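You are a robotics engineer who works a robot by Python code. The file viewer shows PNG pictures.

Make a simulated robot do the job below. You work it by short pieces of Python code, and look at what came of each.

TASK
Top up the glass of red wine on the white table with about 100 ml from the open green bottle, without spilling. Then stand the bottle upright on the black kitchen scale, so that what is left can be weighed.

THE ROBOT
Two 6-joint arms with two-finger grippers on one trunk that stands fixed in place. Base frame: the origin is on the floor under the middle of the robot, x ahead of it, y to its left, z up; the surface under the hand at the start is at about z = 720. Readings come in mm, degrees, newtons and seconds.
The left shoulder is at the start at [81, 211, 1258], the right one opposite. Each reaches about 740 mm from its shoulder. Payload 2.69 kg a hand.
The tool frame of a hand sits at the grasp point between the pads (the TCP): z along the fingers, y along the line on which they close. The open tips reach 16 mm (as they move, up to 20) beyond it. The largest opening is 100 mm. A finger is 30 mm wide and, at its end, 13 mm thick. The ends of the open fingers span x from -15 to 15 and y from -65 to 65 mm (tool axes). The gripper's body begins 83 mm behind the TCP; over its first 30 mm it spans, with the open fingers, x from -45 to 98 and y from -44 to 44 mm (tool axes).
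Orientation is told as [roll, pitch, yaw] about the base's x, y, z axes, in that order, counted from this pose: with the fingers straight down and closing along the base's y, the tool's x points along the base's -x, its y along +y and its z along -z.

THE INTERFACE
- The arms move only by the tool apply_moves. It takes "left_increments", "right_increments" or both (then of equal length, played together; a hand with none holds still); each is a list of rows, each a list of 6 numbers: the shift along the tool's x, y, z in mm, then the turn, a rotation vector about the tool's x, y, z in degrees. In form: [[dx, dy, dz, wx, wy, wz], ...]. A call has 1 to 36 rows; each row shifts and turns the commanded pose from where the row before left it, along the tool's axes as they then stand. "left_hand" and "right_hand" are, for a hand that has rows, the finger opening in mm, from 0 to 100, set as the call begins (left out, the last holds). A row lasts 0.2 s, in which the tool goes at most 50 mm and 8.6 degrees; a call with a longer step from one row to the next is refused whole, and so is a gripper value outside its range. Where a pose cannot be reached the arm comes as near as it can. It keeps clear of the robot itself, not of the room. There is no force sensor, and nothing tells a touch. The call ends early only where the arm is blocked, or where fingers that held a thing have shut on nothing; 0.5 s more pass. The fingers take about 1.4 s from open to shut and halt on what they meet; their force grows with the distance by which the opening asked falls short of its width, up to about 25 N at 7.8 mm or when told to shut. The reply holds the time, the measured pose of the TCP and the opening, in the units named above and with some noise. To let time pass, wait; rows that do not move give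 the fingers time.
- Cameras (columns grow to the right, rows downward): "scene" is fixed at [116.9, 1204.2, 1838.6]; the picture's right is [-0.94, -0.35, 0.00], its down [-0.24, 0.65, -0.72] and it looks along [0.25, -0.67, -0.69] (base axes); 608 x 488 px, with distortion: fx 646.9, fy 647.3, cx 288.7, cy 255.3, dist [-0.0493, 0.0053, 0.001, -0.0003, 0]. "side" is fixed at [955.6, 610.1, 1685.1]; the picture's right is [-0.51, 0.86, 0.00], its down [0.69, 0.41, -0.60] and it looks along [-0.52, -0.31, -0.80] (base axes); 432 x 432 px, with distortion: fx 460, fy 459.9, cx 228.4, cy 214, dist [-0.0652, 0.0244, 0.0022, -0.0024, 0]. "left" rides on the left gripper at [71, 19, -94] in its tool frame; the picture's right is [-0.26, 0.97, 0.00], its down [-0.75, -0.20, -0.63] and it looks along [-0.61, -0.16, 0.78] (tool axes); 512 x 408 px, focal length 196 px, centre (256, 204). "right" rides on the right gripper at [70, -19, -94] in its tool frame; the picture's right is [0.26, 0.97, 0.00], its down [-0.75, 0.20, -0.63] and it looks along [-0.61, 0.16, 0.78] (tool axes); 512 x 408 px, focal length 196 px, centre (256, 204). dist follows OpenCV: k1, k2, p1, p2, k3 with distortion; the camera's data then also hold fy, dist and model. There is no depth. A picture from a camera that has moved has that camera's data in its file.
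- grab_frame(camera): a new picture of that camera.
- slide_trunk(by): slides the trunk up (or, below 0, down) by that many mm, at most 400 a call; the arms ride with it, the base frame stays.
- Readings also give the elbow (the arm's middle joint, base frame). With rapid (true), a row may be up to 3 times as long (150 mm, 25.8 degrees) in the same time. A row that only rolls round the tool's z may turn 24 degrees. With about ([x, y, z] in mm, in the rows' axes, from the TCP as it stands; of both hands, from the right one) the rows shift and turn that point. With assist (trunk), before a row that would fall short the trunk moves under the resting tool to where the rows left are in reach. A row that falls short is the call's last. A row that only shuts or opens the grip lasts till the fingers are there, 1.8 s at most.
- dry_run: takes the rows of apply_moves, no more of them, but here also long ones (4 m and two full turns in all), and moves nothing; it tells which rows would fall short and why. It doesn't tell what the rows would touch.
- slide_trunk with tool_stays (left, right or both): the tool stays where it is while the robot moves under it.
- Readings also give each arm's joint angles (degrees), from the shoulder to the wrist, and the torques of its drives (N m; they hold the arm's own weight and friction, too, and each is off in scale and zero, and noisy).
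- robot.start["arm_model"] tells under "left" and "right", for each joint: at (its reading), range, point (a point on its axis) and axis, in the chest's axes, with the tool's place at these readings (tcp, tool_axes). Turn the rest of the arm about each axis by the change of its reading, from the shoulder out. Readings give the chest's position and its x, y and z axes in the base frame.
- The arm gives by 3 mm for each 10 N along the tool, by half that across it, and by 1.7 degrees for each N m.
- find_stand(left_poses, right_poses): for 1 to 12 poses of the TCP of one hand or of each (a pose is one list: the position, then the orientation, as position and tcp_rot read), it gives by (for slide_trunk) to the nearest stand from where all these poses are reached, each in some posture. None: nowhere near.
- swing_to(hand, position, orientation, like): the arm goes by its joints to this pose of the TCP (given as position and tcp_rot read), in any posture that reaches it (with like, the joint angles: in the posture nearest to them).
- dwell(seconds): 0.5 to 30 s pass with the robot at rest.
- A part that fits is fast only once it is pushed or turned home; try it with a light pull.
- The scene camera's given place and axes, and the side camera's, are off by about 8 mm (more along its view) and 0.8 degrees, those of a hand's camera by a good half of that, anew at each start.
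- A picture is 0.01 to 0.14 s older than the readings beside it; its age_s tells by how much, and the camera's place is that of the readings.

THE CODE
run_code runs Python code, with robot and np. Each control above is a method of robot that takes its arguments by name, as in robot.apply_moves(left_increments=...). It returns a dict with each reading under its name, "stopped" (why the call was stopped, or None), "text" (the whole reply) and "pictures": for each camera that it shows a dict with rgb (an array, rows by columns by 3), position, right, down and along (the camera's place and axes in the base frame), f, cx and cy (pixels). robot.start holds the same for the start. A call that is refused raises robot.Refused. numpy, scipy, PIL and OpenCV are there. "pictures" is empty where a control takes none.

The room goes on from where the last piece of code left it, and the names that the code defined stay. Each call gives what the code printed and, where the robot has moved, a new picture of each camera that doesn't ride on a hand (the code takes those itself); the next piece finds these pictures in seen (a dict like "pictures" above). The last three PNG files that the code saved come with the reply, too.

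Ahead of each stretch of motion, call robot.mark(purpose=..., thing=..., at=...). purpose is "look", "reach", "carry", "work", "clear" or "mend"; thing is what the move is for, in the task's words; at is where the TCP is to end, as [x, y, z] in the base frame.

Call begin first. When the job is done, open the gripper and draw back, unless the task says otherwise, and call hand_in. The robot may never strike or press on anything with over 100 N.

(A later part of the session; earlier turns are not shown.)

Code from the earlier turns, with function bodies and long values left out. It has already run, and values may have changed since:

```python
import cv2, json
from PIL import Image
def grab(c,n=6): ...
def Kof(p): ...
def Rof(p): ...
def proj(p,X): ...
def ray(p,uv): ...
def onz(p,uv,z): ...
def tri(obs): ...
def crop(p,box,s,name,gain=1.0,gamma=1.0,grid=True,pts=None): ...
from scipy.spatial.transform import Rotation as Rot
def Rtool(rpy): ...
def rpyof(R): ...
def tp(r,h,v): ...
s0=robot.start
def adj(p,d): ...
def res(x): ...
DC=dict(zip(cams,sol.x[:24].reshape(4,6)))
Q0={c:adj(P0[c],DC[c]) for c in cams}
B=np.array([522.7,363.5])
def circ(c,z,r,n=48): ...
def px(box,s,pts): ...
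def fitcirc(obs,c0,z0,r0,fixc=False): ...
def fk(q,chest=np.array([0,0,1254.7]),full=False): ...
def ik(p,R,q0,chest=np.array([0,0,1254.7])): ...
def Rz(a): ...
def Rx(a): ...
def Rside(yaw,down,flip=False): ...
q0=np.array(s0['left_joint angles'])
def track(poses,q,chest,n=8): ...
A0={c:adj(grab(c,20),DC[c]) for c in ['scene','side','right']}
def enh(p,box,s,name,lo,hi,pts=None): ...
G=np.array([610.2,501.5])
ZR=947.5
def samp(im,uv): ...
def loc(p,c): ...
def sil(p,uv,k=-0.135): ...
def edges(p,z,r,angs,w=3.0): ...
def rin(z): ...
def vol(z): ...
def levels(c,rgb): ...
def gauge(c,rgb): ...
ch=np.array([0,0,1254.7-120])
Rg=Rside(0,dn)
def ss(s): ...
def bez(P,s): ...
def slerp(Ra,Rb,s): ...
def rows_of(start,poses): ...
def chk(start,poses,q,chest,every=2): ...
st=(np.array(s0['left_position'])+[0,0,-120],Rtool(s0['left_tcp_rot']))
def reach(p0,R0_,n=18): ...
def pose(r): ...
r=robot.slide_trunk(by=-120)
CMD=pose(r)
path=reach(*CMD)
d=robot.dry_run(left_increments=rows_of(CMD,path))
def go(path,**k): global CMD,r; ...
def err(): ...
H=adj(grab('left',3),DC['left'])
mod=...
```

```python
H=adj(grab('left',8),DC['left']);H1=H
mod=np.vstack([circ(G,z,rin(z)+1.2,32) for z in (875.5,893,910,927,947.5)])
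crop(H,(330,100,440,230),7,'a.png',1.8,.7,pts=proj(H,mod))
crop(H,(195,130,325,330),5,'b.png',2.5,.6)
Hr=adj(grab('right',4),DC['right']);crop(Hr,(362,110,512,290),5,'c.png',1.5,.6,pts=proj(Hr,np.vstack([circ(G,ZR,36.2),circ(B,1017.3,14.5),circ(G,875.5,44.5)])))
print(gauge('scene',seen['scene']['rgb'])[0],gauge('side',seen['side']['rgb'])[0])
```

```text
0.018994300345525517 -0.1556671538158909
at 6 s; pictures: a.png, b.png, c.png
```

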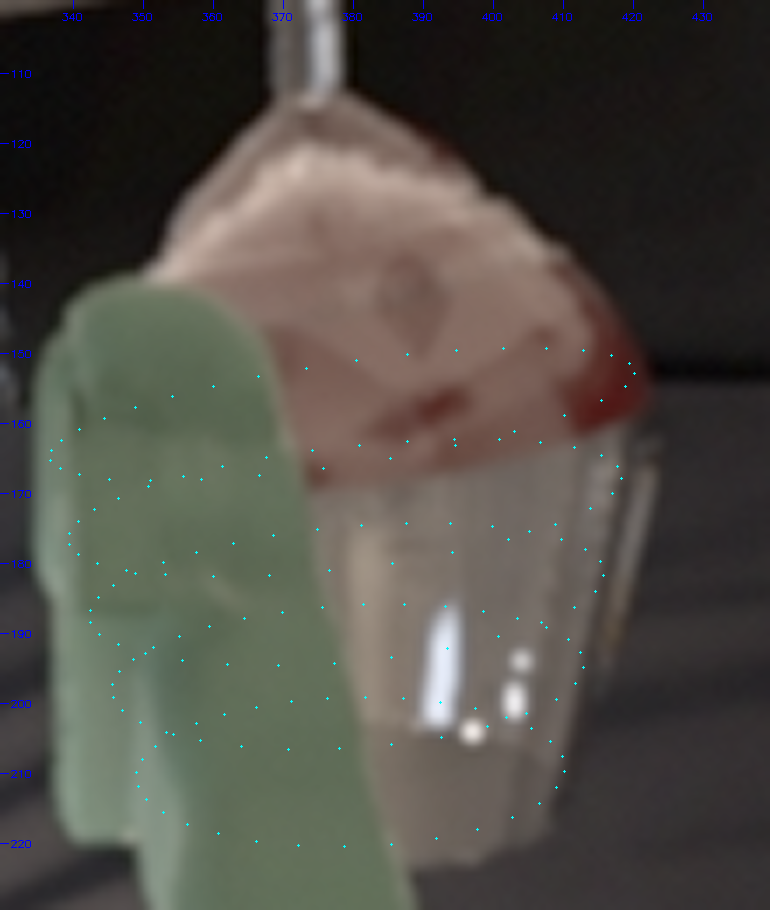

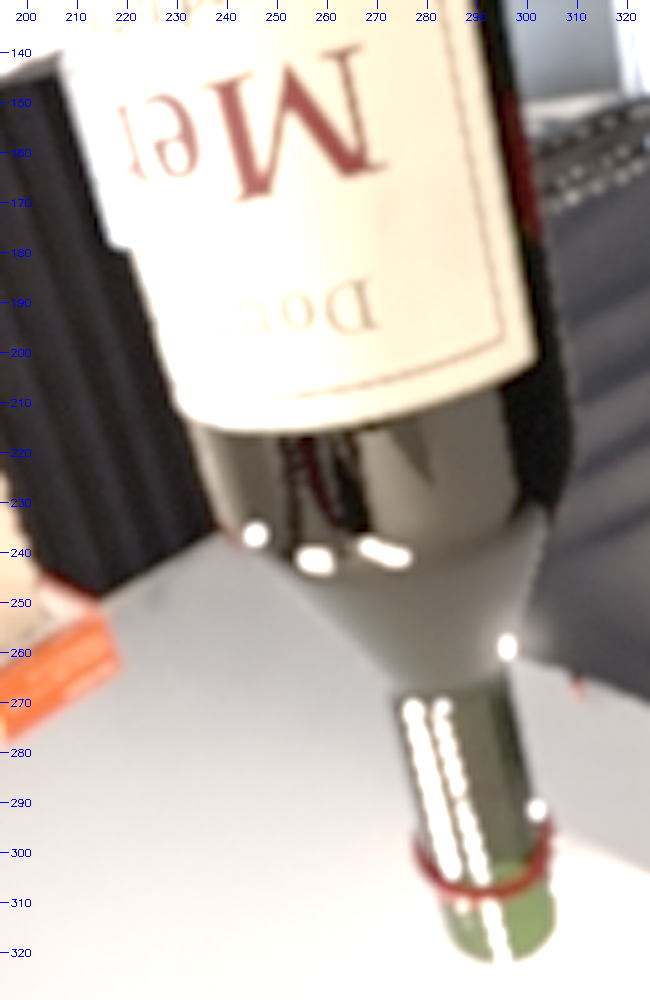

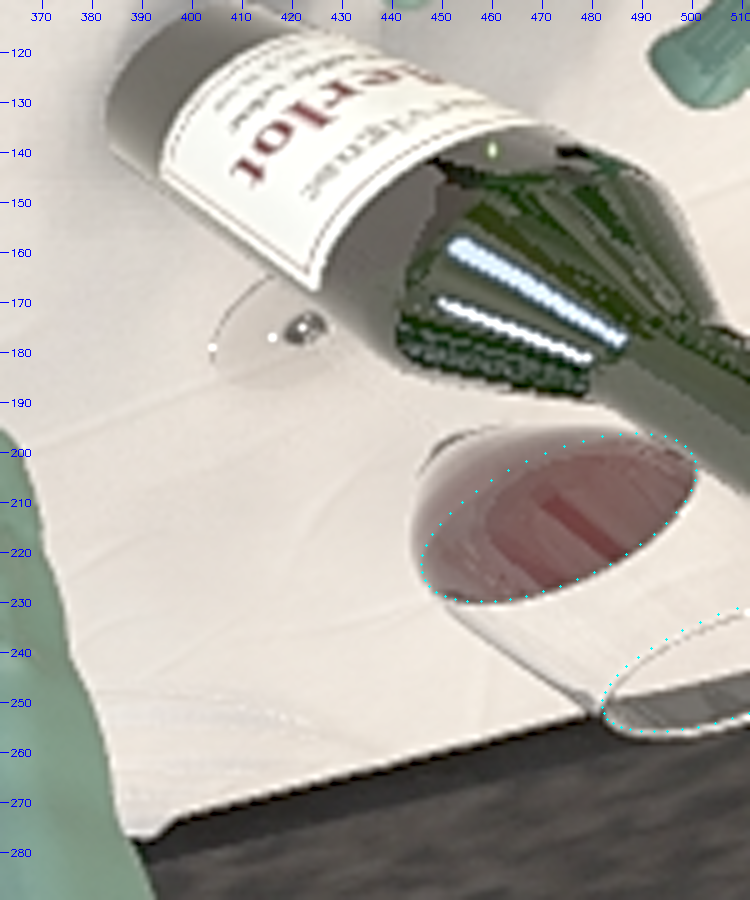

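```python
pa=CMD[0];pg=np.array([523.5,363.2,828.])
go([(pa+(pg-pa)*ss(s),Rg) for s in np.linspace(0,1,8)[1:]]);print(r['left_position'],r['stopped'],err())
if r['stopped'] is None:
    go([CMD],left_hand=0);print(r['text'],r['stopped'],err())
rG=r
H=adj(grab('left',4),DC['left']);HG=H
mod=np.vstack([circ(B,z,37) for z in (720,780,827,870,900)]+[circ(B,942,14),circ(B,1017.3,14.5),circ(G,ZR,36.2),circ(G,875.5,44.5)])
crop(H,(0,0,512,408),2,'a.png',1.3,.7,pts=proj(H,mod))
S=adj(grab('scene',4),DC['scene']);crop(S,(200,205,350,355),6,'b.png',1.3,.7,pts=proj(S,circ(B,1017.3,14.5)))
S=adj(grab('side',4),DC['side']);crop(S,(190,190,310,330),6,'c.png',1.6,.7,pts=proj(S,circ(B,1017.3,14.5)))
```

```text
[523.4, 362.0, 826.1] None (array([-0.1, -1.2, -1.9]), array([0.17, 0.3 , 0.07]))
time: 9.1
left_position: [522.2, 364.0, 828.2]
left_tcp_rot: [-0.1, -69.8, -0.1]
left_width: 76.3
left_joint angles: [-1.0, 21.1, 0.0, 104.0, 13.3, -32.7, 8.7]
left_joint torques: [6.44, 3.61, 0.39, 4.11, -0.55, 0.8, -0.07]
left_elbow: [93.6, 316.6, 868.2]
right_position: [532.9, 44.2, 1077.9]
right_tcp_rot: [0.0, -0.1, 0.0]
right_width: 100.3
right_joint angles: [101.6, 0.2, 0.0, 19.4, -158.3, 113.8, -153.2]
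right_joint torques: [13.72, 8.56, 0.8, 5.18, 0.81, 0.05, 0.06]
right_elbow: [352.7, -101.5, 1209.3]
left joints allow a turn about the tool's z of: [180.0, -160.0]
trunk travel left (down, up): [-693.0, 247.0]
chest position: [0.7, 0.2, 1135.3]
chest axes: [[1.0, 0.0004, 0.0002], [-0.0004, 1.0, -0.0006], [-0.0002, 0.0006, 1.0]] None (array([-1.3,  0.8,  0.2]), array([-0.03,  0.2 , -0.19]))
at 9 s; pictures: scene, side, a.png, b.png, c.png
```

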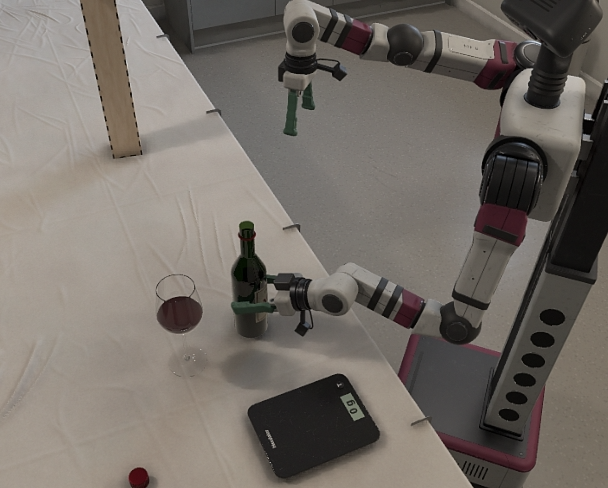

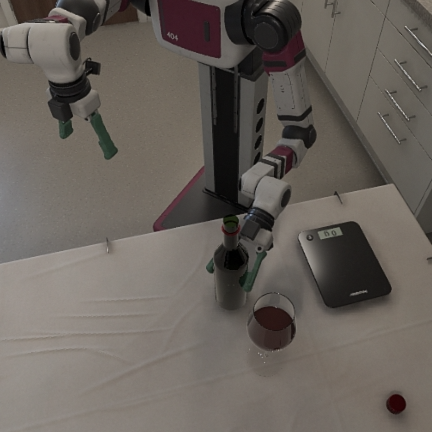

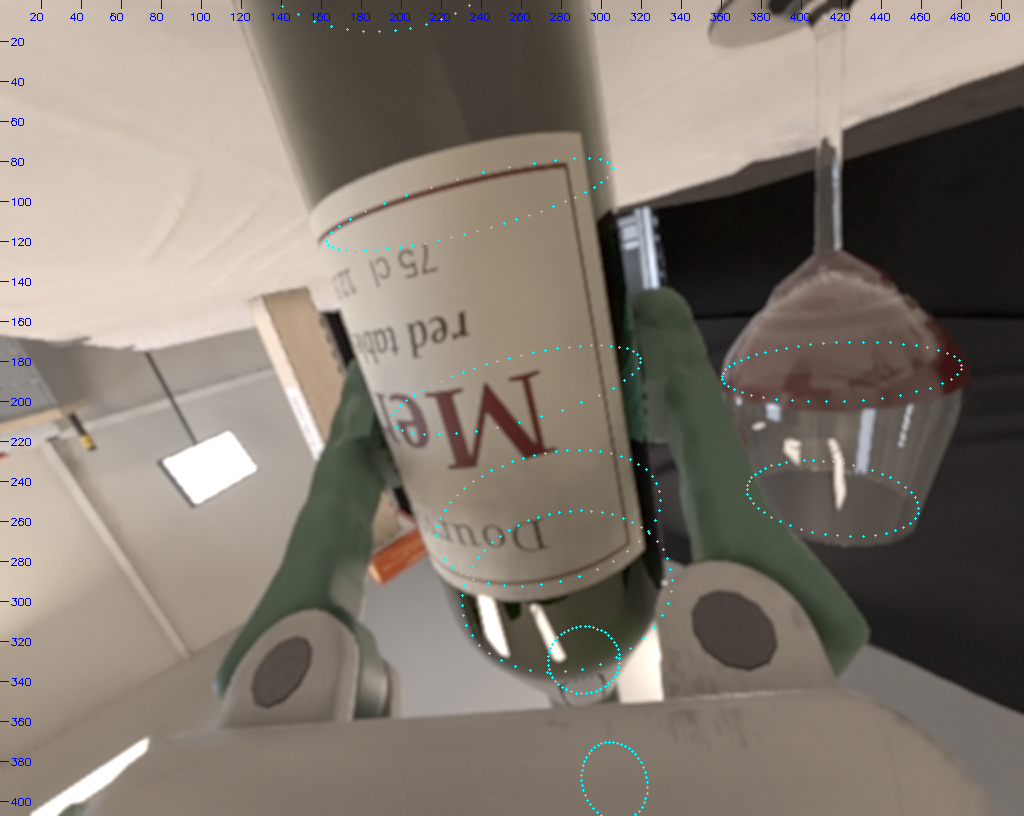

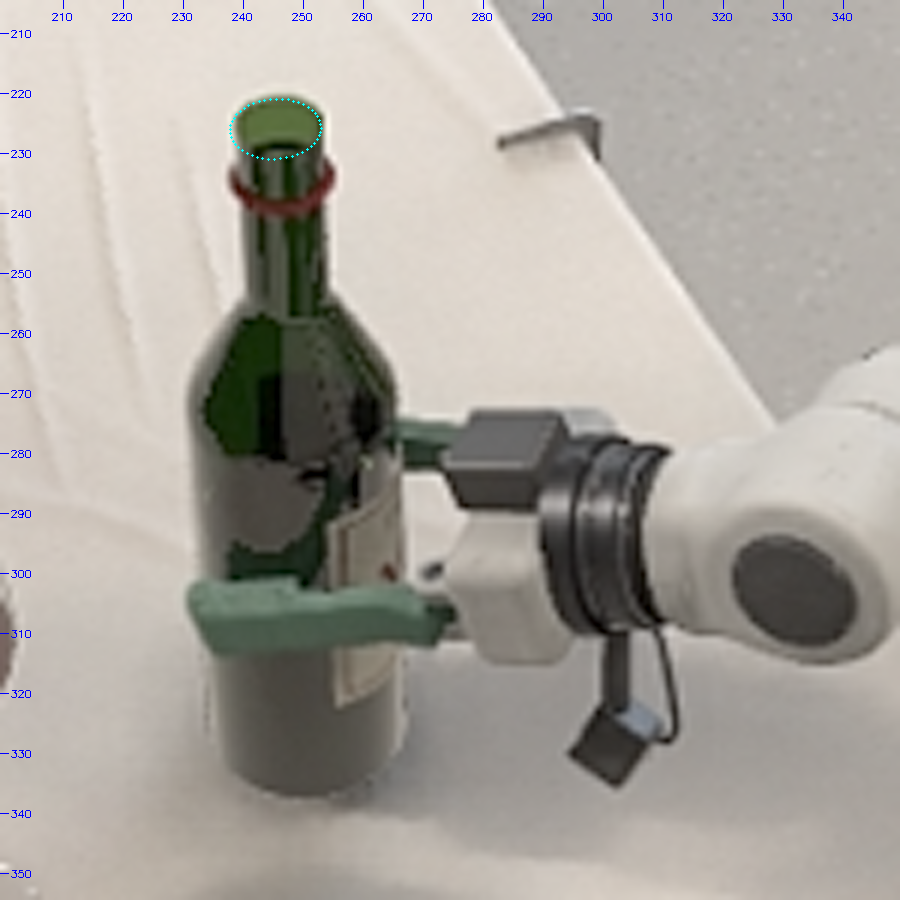

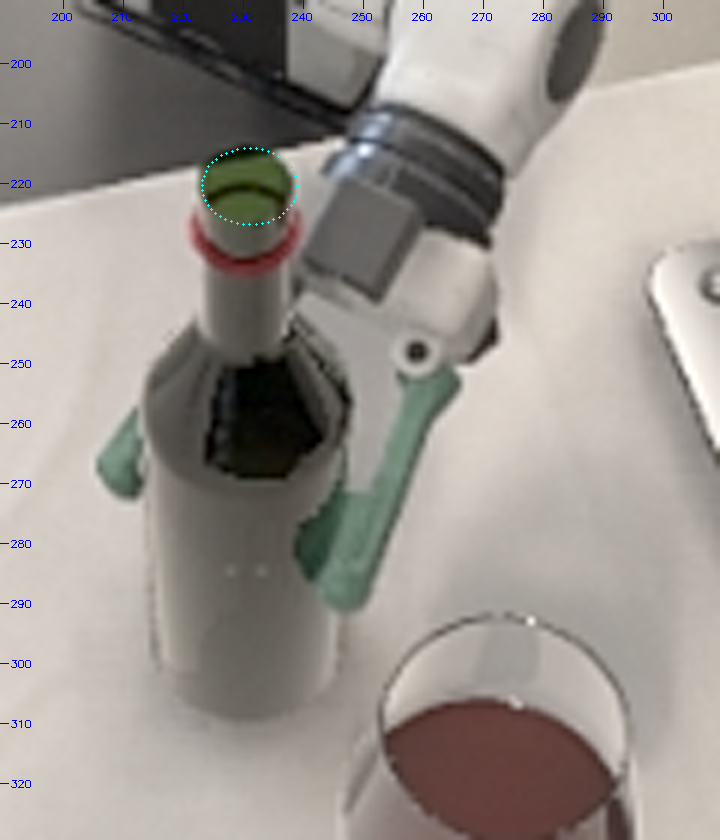

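```python
H=adj(grab('left',8),DC['left']);HG=H
crop(H,(350,110,495,280),6,'a.png',1.8,.7)
for z in (860,865,870,875,880,890): print(z,proj(Q0['scene'],circ(B,z,34))[:,1].min(),proj(Q0['side'],circ(B,z,34))[:,1].min())
def cap(th,Ri=34.5,rn=11.5,head=0):
    h=np.arange(6,297,.5);r_=np.interp(h,[0,180,222,297],[Ri,Ri,rn,rn]);t=np.radians(th)
    d=np.clip((-rn+(297-h)/np.tan(t)+head/np.sin(t))/r_,-1,1)
    return (r_**2*(np.pi-np.arccos(d)+d*np.sqrt(1-d*d))).sum()*.5/1000
for th in (60,65,70,72,74,76,78,80,81,82,83,84,85,86,87,88,90):print(th,round(cap(th)),round(cap(th,35.5,13.5)),round(cap(th,35,9.5)),round(cap(th,head=5)))
enh(A0['scene'],(225,245,275,300),14,'b.png',0,60)
enh(A0['side'],(208,235,255,285),14,'c.png',0,40)
```

```text
860 270.99533727383243 251.73496604816577
865 269.33651192852244 250.4594503526414
870 267.66924658345977 249.1735105293343
875 265.9934799647241 247.87702216542613
880 264.30915023984477 246.56985893246863
890 260.9145513136335 243.92299275367574
60 750 804 760 754
65 748 801 759 753
70 744 792 757 751
72 738 781 753 749
74 726 764 744 744
76 707 739 728 733
78 678 703 703 714
80 634 650 664 682
81 604 614 636 660
82 567 572 601 631
83 526 528 561 595
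84 482 482 518 554
85 437 434 473 511
86 390 386 427 466
87 343 338 380 419
88 297 290 332 372
90 207 198 240 279
at 9 s; pictures: a.png, b.png, c.png
```

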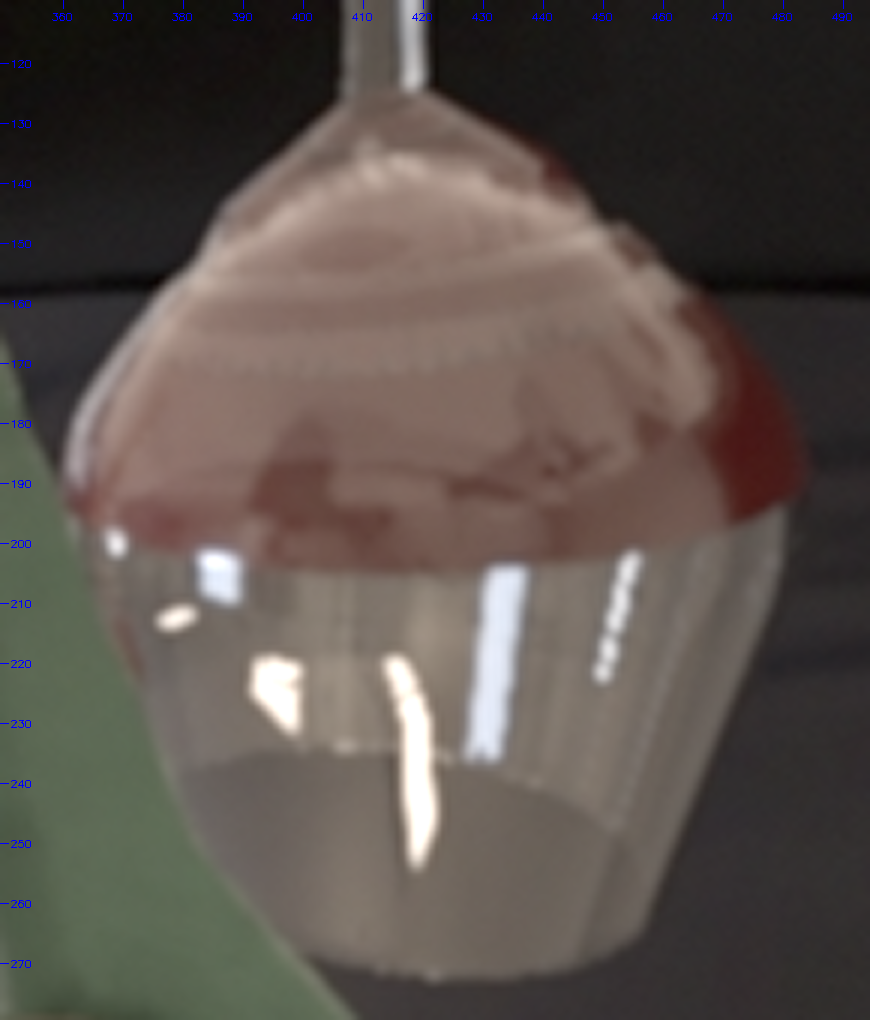

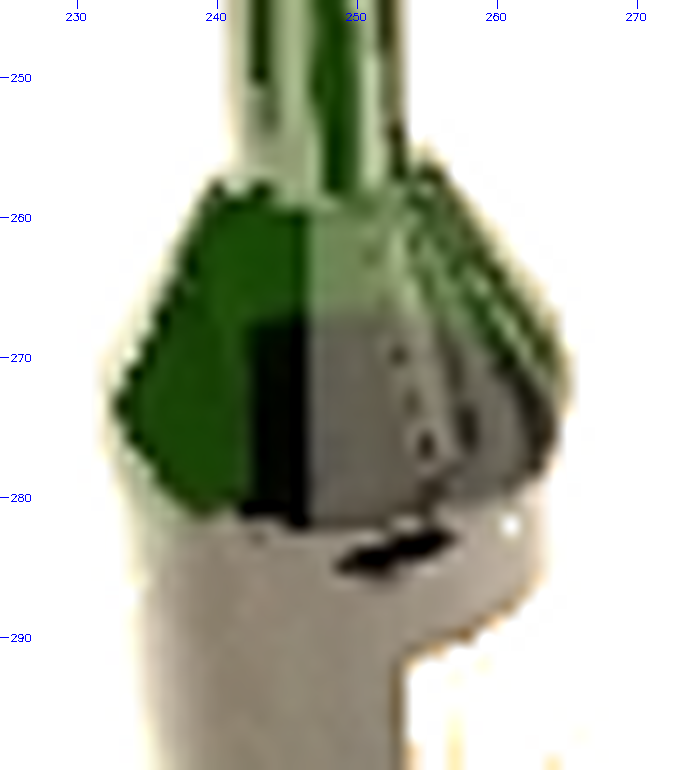

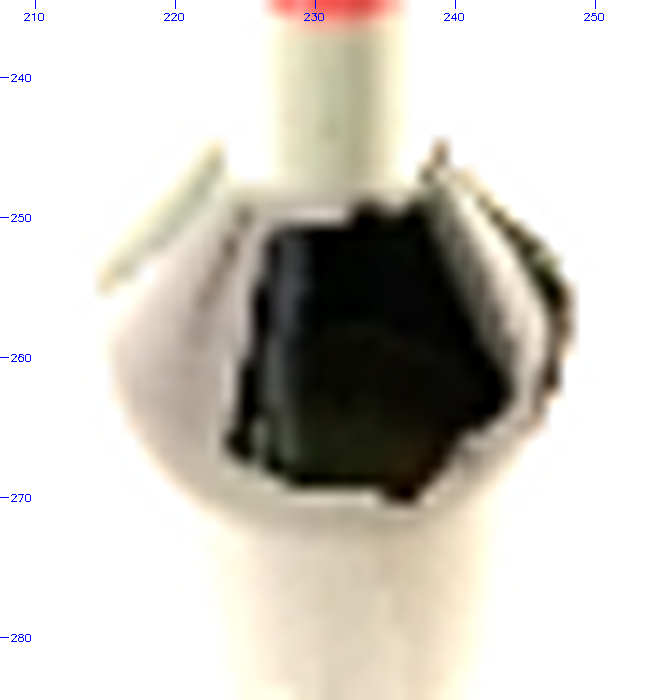

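```python
def chroma(p,box,s,name,pts=None,k=18):
    im=np.asarray(p['rgb'],float);d=im[...,1]-0.5*(im[...,0]+im[...,2]);d2=im[...,1]-im[...,0]
    m=np.median(d2[box[1]:box[3],box[0]:box[2]][(box[3]-box[1])//3:2*(box[3]-box[1])//3,(box[2]-box[0])//3:(box[2]-box[0])//2])
    q=dict(p);q['rgb']=np.repeat(np.clip(128+(d2-m)*k,0,255)[...,None],3,2);crop(q,box,s,name,pts=pts)
chroma(A0['scene'],(222,245,280,345),9,'a.png',proj(Q0['scene'],np.vstack([circ(B,z,34,24) for z in (780,820)])))
chroma(A0['side'],(205,235,258,318),10,'b.png',proj(Q0['side'],np.vstack([circ(B,z,34,24) for z in (780,820)])))
enh(A0['scene'],(222,245,280,345),9,'c.png',25,65)
```

```text
at 9 s; pictures: a.png, b.png, c.png
```

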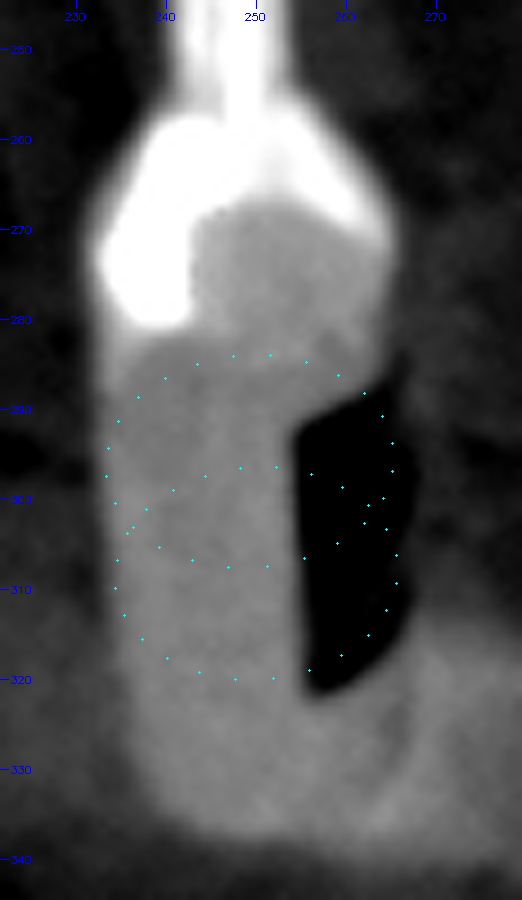

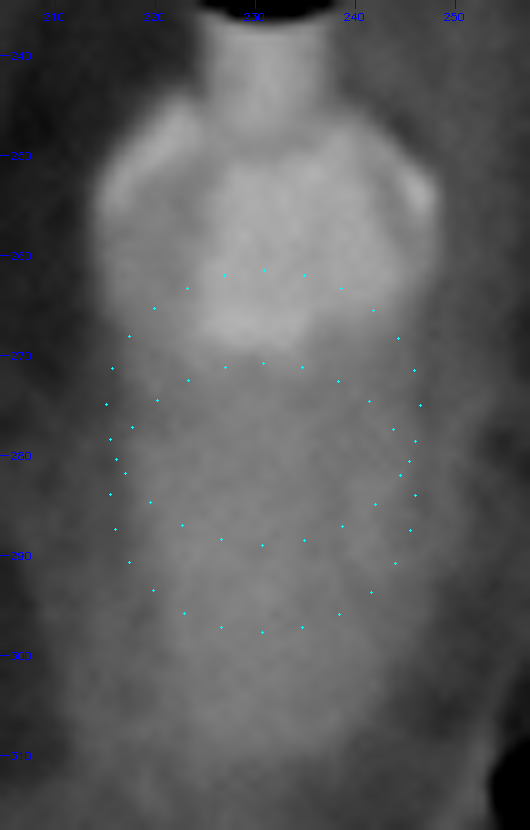

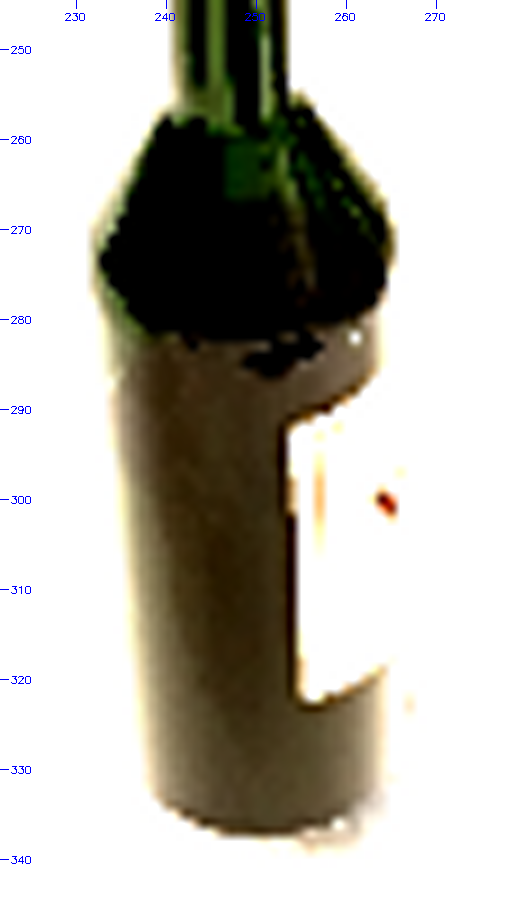

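```python
MOUTH=Rg.T@np.array([-1.0,-0.3,189.8]);AX=Rg.T@np.array([0,0,1.]);LIP=MOUTH+Rg.T@np.array([0,13.5,0])
def pourpose(th,lip):
    R=Rx(-th)@Rg;return np.array(lip,float)-R@LIP,R
hs=np.r_[np.arange(0,298,3.),275];rs=np.r_[np.interp(hs[:-1],[0,180,222,297],[38.5,38.5,14.5,14.5]),17]
BS=np.vstack([circ((0,0),h-297,r_,24) for h,r_ in zip(hs,rs)])@Rg+MOUTH
GS=np.vstack([circ(G,z,rin(z)+1.5,60) for z in (860,875,890,905,920,935,948)])
from scipy.spatial import cKDTree
GT=cKDTree(GS)
def clear(p,R):
    W=p+BS@R.T;return round(GT.query(W)[0].min(),1),round(W[:,2].min()-720,1)
def carry(n=30):
    p1,R1=pourpose(72,[G[0],G[1]-13,980]);out=[]
    for s in np.linspace(0,1,n+1)[1:]:
        u=ss(s);th=72*ss(np.clip((s-.15)/.85,0,1))
        out.append((bez([pg,pg+[0,0,100],p1+[-25,0,15],p1],u),Rx(-th)@Rg))
    return out
path=carry();print([clear(*x) for x in path])
q=chk(CMD,path,np.array(r['left_joint angles']),ch,4)
for th in (78,82,86,90,95):
    x=pourpose(th,[G[0],G[1]-13,968]);print(th,clear(*x),ik(*x,q,ch))
print(robot.dry_run(left_increments=rows_of(CMD,path+[pourpose(th,[G[0],G[1]-13,968]) for th in (80,88,96)]))['text'])
```

```text
[(np.float64(79.7), np.float64(1.8)), (np.float64(79.7), np.float64(4.6)), (np.float64(79.7), np.float64(9.0)), (np.float64(79.8), np.float64(14.8)), (np.float64(79.8), np.float64(21.7)), (np.float64(79.9), np.float64(29.0)), (np.float64(80.1), np.float64(36.5)), (np.float64(80.7), np.float64(44.1)), (np.float64(81.7), np.float64(51.6)), (np.float64(82.9), np.float64(58.9)), (np.float64(82.2), np.float64(65.9)), (np.float64(81.3), np.float64(72.6)), (np.float64(80.5), np.float64(79.1)), (np.float64(79.7), np.float64(85.2)), (np.float64(78.5), np.float64(91.1)), (np.float64(77.3), np.float64(96.7)), (np.float64(76.1), np.float64(102.1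)), (np.float64(75.2), np.float64(107.3)), (np.float64(74.6), np.float64(112.2)), (np.float64(73.7), np.float64(117.0)), (np.float64(71.6), np.float64(121.5)), (np.float64(67.9), np.float64(125.7)), (np.float64(59.8), np.float64(129.6)), (np.float64(51.7), np.float64(133.2)), (np.float64(43.8), np.float64(136.4)), (np.float64(36.8), np.float64(139.1)), (np.float64(30.8), np.float64(141.4)), (np.float64(26.1), np.float64(143.0)), (np.float64(23.1), np.float64(144.1)), (np.float64(22.1), np.float64(144.4))]
max step 9.438619633282014 4.231494673994172
3 [523.93 362.79 842.02] [ -0.67  22.25   0.   106.33  12.98 -34.97  10.36] 0.0 [ 93.81 321.08 868.34]
7 [528.75 358.37 873.55] [  0.96  25.05   0.   111.23  14.78 -40.84  15.95] 0.0 [102.5  333.72 874.76]
11 [542.43 346.33 906.08] [  4.55  28.42   0.   114.01  20.59 -45.23  26.58] 0.0 [121.16 348.03 884.87]
15 [563.69 329.13 928.4 ] [  9.05  29.76   0.   112.69  27.6  -45.31  38.23] 0.0 [144.19 352.46 892.87]
19 [585.9  313.8  937.58] [ 12.73  29.26   0.   108.34  34.74 -41.23  47.83] 0.0 [162.88 348.68 896.78]
23 [602.29 305.7  937.37] [ 14.83  28.57   0.   103.42  42.05 -35.52  53.84] 0.0 [173.51 344.55 898.56]
27 [610.23 303.94 934.46] [ 15.65  28.41   0.   100.19  47.86 -31.46  56.17] 0.0 [177.58 343.41 899.62]
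78 (np.float64(12.3), np.float64(161.8)) (array([ 15.71,  28.34,   0.  , 100.27,  50.2 , -29.45,  60.97]), np.float64(3.9887829349670495e-13))
82 (np.float64(13.7), np.float64(181.9)) (array([ 16.02,  28.87,   0.  , 101.51,  49.82, -29.19,  66.12]), np.float64(2.739421769170766e-13))
86 (np.float64(15.1), np.float64(202.3)) (array([ 16.37,  29.51,   0.  , 102.62,  49.42, -28.81,  71.33]), np.float64(3.0068462369677425e-13))
90 (np.float64(16.6), np.float64(223.0)) (array([ 16.75,  30.26,   0.  , 103.58,  49.  , -28.3 ,  76.63]), np.float64(2.9923605404161795e-12))
95 (np.float64(18.5), np.float64(233.3)) (array([ 17.26,  31.33,   0.  , 104.57,  48.41, -27.49,  83.36]), np.float64(2.2774342942484936e-13))
every row is in reach
at 9 s; pictures: scene, side
```

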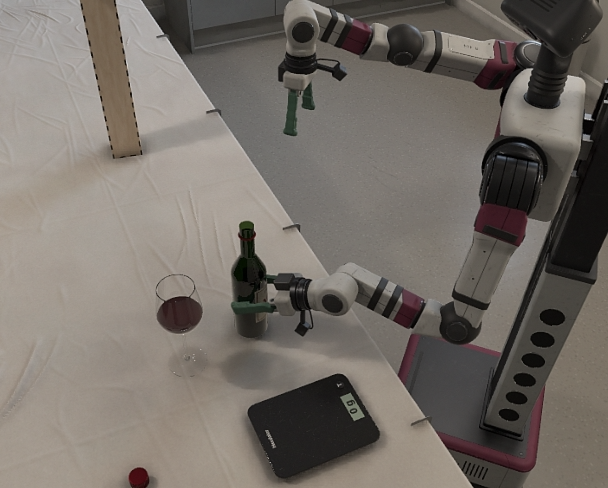

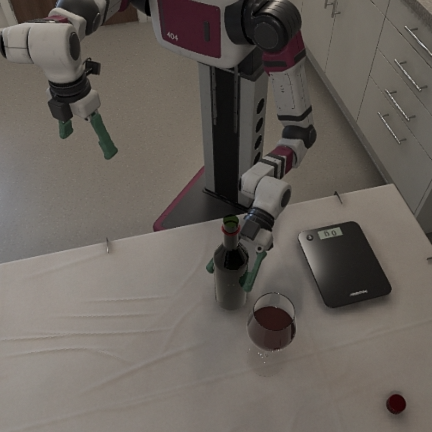

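```python
robot.mark(purpose='carry',thing='open green bottle, to the glass of red wine',at=[float(v) for v in path[-1][0]])
go(path);print(r['text'],r['stopped'],err())
def mouthring(p,R,back=0,rad=14.5):
    return p+(circ((0,0),-back,rad,24)@Rg+MOUTH)@R.T
def look():
    global S1,S2,H
    p,R=pose(r);mod=np.vstack([mouthring(p,R),mouthring(p,R,117,38),mouthring(p,R,297,38)])
    S1=adj(grab('scene',4),DC['scene']);crop(S1,(140,170,280,345),6,'a.png',1.3,.7,pts=proj(S1,mod))
    S2=adj(grab('side',4),DC['side']);crop(S2,(110,215,310,365),6,'b.png',1.6,.7,pts=proj(S2,mod))
    H=adj(grab('left',2),DC['left']);crop(H,(0,0,512,408),2,'c.png',1.3,.7)
    print('gauge',gauge('scene',S1['rgb']),gauge('side',S2['rgb']))
look()
```

```text
time: 16.1
left_position: [612.2, 303.9, 932.7]
left_tcp_rot: [-83.5, -17.1, 69.0]
left_width: 76.3
left_joint angles: [15.5, 28.1, 0.0, 100.3, 47.9, -31.1, 56.8]
left_joint torques: [13.8, 6.92, 0.4, 7.27, -0.76, 2.79, 0.13]
left_elbow: [179.0, 340.9, 899.8]
right_position: [535.4, 43.4, 1076.1]
right_tcp_rot: [-0.1, 0.0, 0.0]
right_width: 100.3
right_joint angles: [101.7, 0.2, 0.0, 19.3, -158.2, 113.7, -153.2]
right_joint torques: [13.86, 7.86, 0.76, 5.15, 0.87, 0.07, 0.01]
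right_elbow: [350.3, -104.3, 1209.2]
left joints allow a turn about the tool's z of: [230.0, -110.0]
trunk travel left (down, up): [-693.0, 247.0]
chest position: [2.0, 0.5, 1135.4]
chest axes: [[1.0, 0.0, -0.0017], [0.0, 1.0, -0.0009], [0.0017, 0.0009, 1.0]] None (array([ 1.  , -0.01, -1.2 ]), array([ 0.26,  0.06, -0.01]))
gauge (np.float64(0.033443496286295726), array([ 0.29,  0.03, -0.12,  0.07,  0.11,  0.07, -0.06, -0.17, -0.16, -0.18, -0.06,  0.07,  0.05,  0.36, -0.13])) (np.float64(-0.6736370484493435), array([ 1.21,  0.64,  1.14,  0.91,  0.43,  0.3 ,  0.45, -0.46, -2.1 , -0.8 , -1.98, -1.12,  0.81,  0.29, -1.54, -1.11, -1.25, -0.87, -0.54, -1.97, -4.54,
       -5.98]))
at 16 s; pictures: scene, side, a.png, b.png, c.png
```

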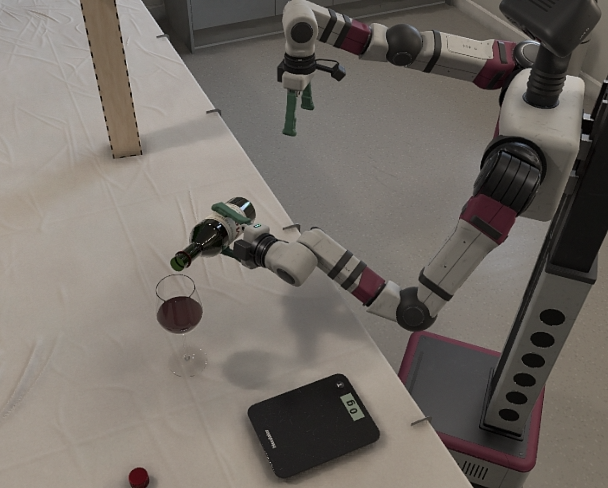

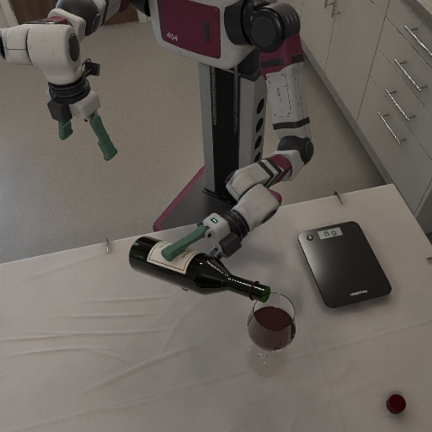

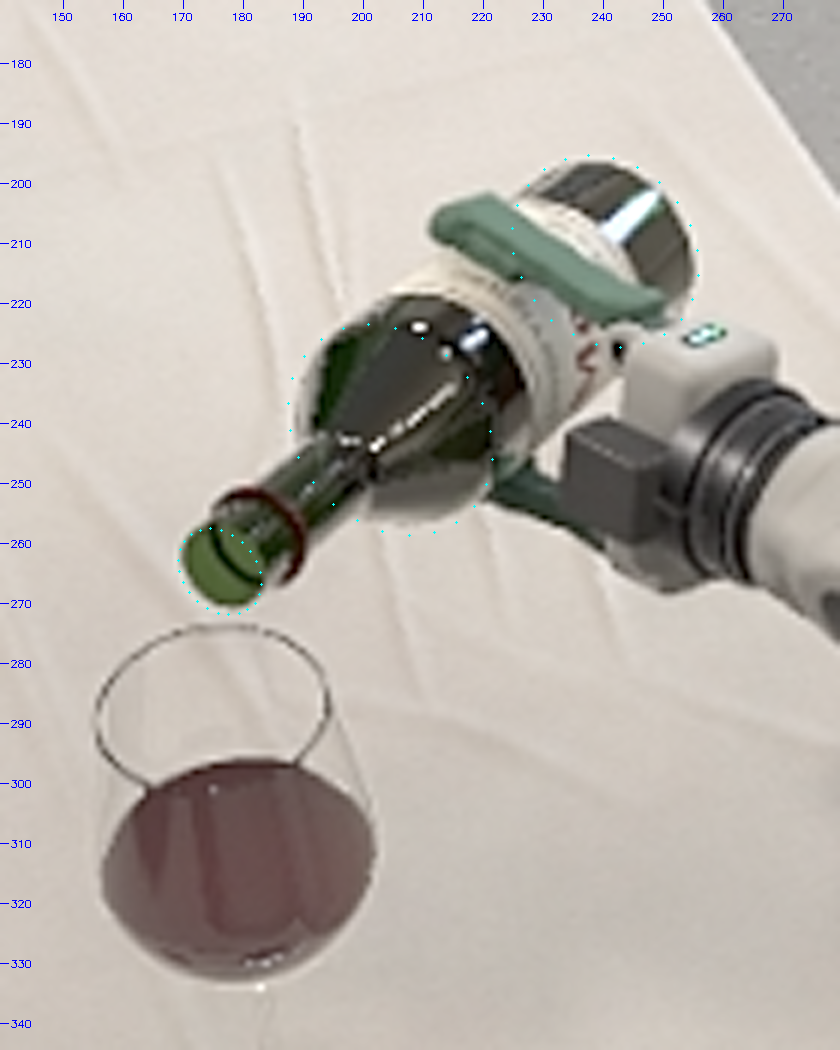

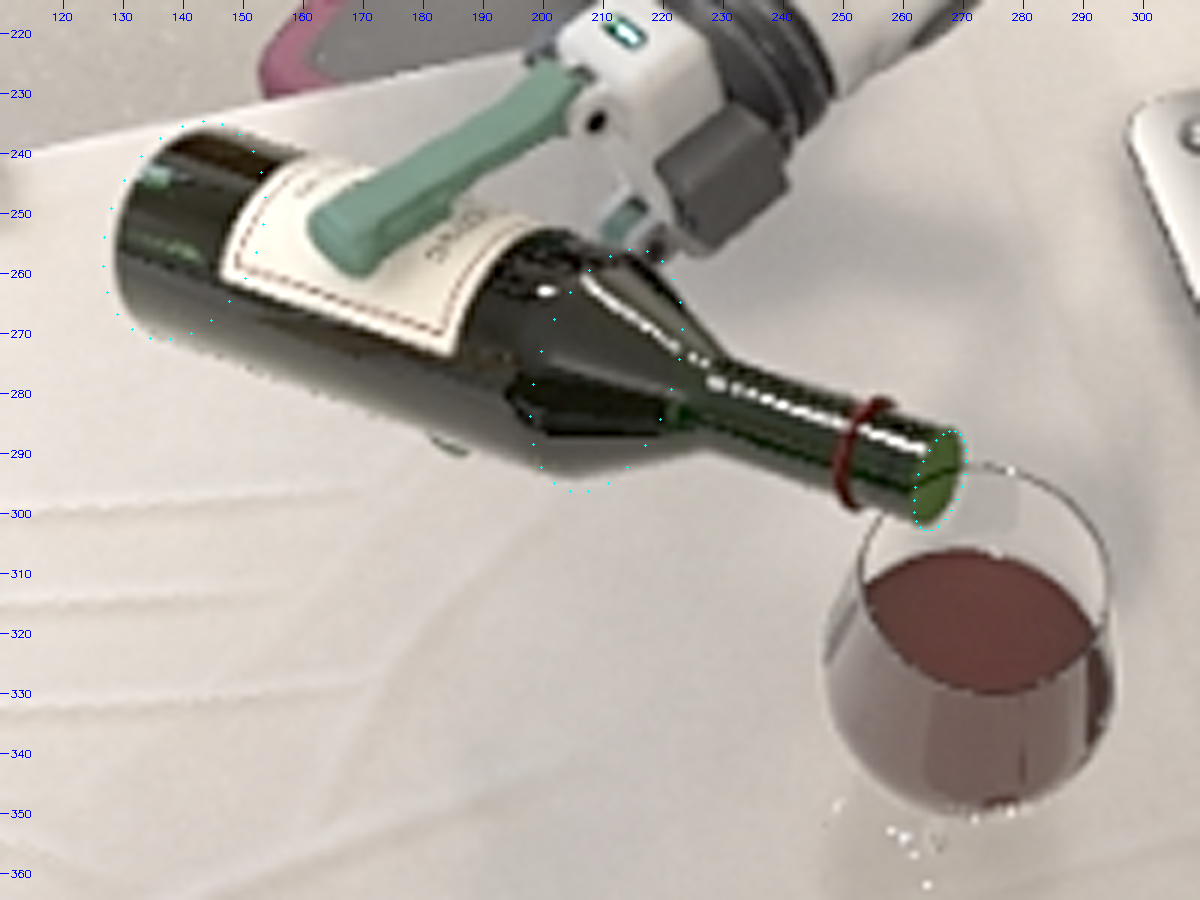

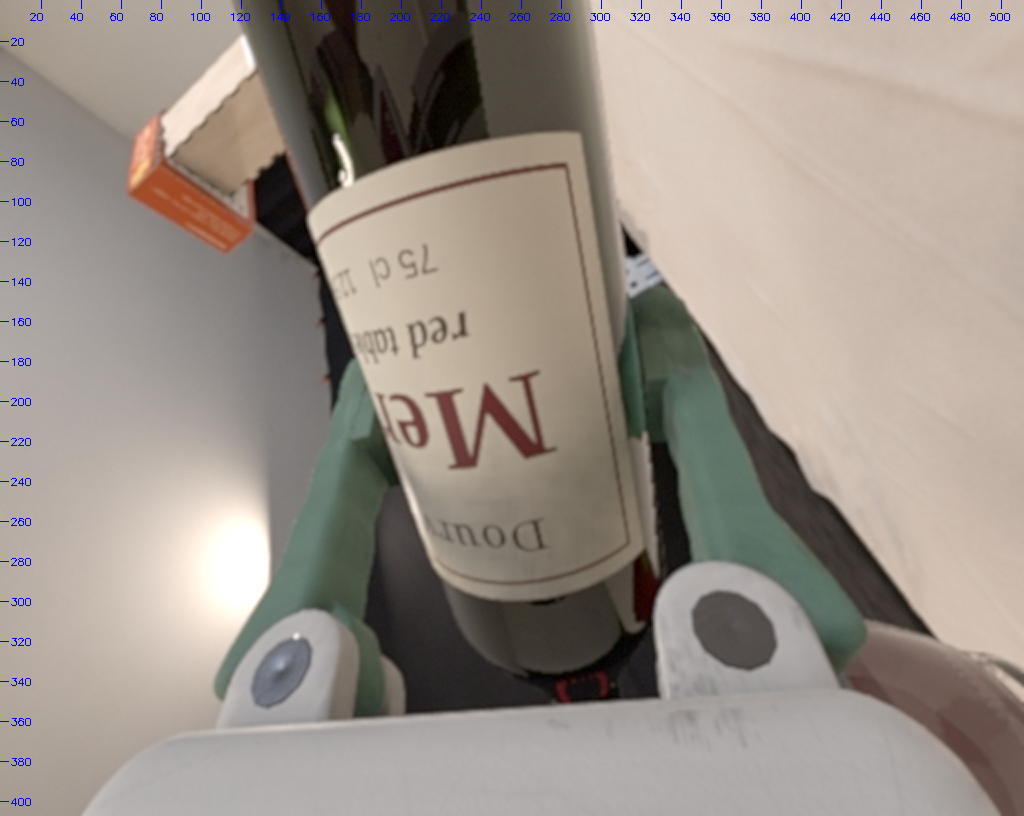

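```python
def lipat(th): return [G[0]-.5,G[1]-12,np.interp(th,[72,82,86],[980,969,967])]
def tilt(ths): return go([pourpose(t,lipat(t)) for t in ths])
robot.mark(purpose='work',thing='pour about 100 ml from the green bottle into the glass of red wine',at=[float(v) for v in pourpose(88,lipat(88))[0]])
log=[];frames=[]
th=81.5
try:
    tilt([72+(th-72)*ss(s) for s in np.linspace(0,1,10)[1:]])
    tnow=r['time']+.36;hist=[]
    for it in range(70):
        p=robot.grab_frame(camera='scene')['pictures']['scene'];V=gauge('scene',p['rgb'])[0];t=tnow-p['age_s']
        frames.append(p['rgb'][235:340,145:225].copy());hist.append((t,V))
        old=[h for h in hist if h[0]<t-.85];Q=max(0,(V-old[-1][1])/(t-old[-1][0])) if old else 0
        log.append((round(t,2),round(th,2),round(float(V),1),round(float(Q),1)))
        if not np.isfinite(V) or V+1.3*Q>=100 or r['stopped'] or th>99: break
        left=100-V-1.1*Q;step=0
        if V<1.0: step=.9
        elif left>2.6*max(Q,8) and Q<13: step=.5
        elif Q<4 and left>8: step=.3
        if step:
            tilt([th+step/2,th+step] if step>.6 else [th+step]);th+=step;tnow=r['time']+.36
        else: tnow+=.55
finally:
    tilt([th-(th-74)*u for u in (.2,.48,.72,.88,.97,1)])
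for l in log:print(l)
print(r['time'],r['stopped'],err())
look()
fr=frames[-16:];fr+=[np.zeros_like(fr[0])]*(16-len(fr))
Image.fromarray(cv2.resize(np.vstack([np.hstack(fr[:8]),np.hstack(fr[8:])]),None,fx=2.5,fy=2.5,interpolation=cv2.INTER_CUBIC)).save('c.png')
```

```text
(18.43, 81.5, 0.2, 0.0)
(19.36, 82.4, 0.2, 0.0)
(20.23, 83.3, 0.2, 0.0)
(21.86, 84.2, 0.1, 0.0)
(23.35, 85.1, 0.3, 0.1)
(24.74, 86.0, 0.2, 0.0)
(26.04, 86.9, 0.2, 0.1)
(27.75, 87.8, 14.6, 8.4)
(29.15, 88.3, 27.3, 9.0)
(30.65, 88.8, 44.5, 11.5)
(31.94, 89.3, 68.6, 18.7)
(32.48, 89.3, 73.6, 15.9)
(33.04, 89.3, 82.7, 13.0)
(33.6, 89.3, 88.8, 13.6)
35.8 None (array([ 0.5 , -1.21, -0.27]), array([ 0.19,  0.24, -0.08]))
gauge (np.float64(98.45955758062105), array([ 95.49,  98.11, 100.14, 100.26,  95.16,  97.87,  98.46,  98.56,  97.63,  97.37,  98.59,  99.32,  98.76, 100.17,  88.64])) (np.float64(102.5991175226599), array([113.15, 109.73, 102.39, 104.01, 104.78, 103.84, 102.6 , 101.76, 101.32, 107.66,  97.04,  88.19,  95.97,  81.43, 101.4 , 100.47, 103.56, 105.36, 109.22,
          nan,    nan,    nan]))
at 36 s; pictures: scene, side, a.png, b.png, c.png
```

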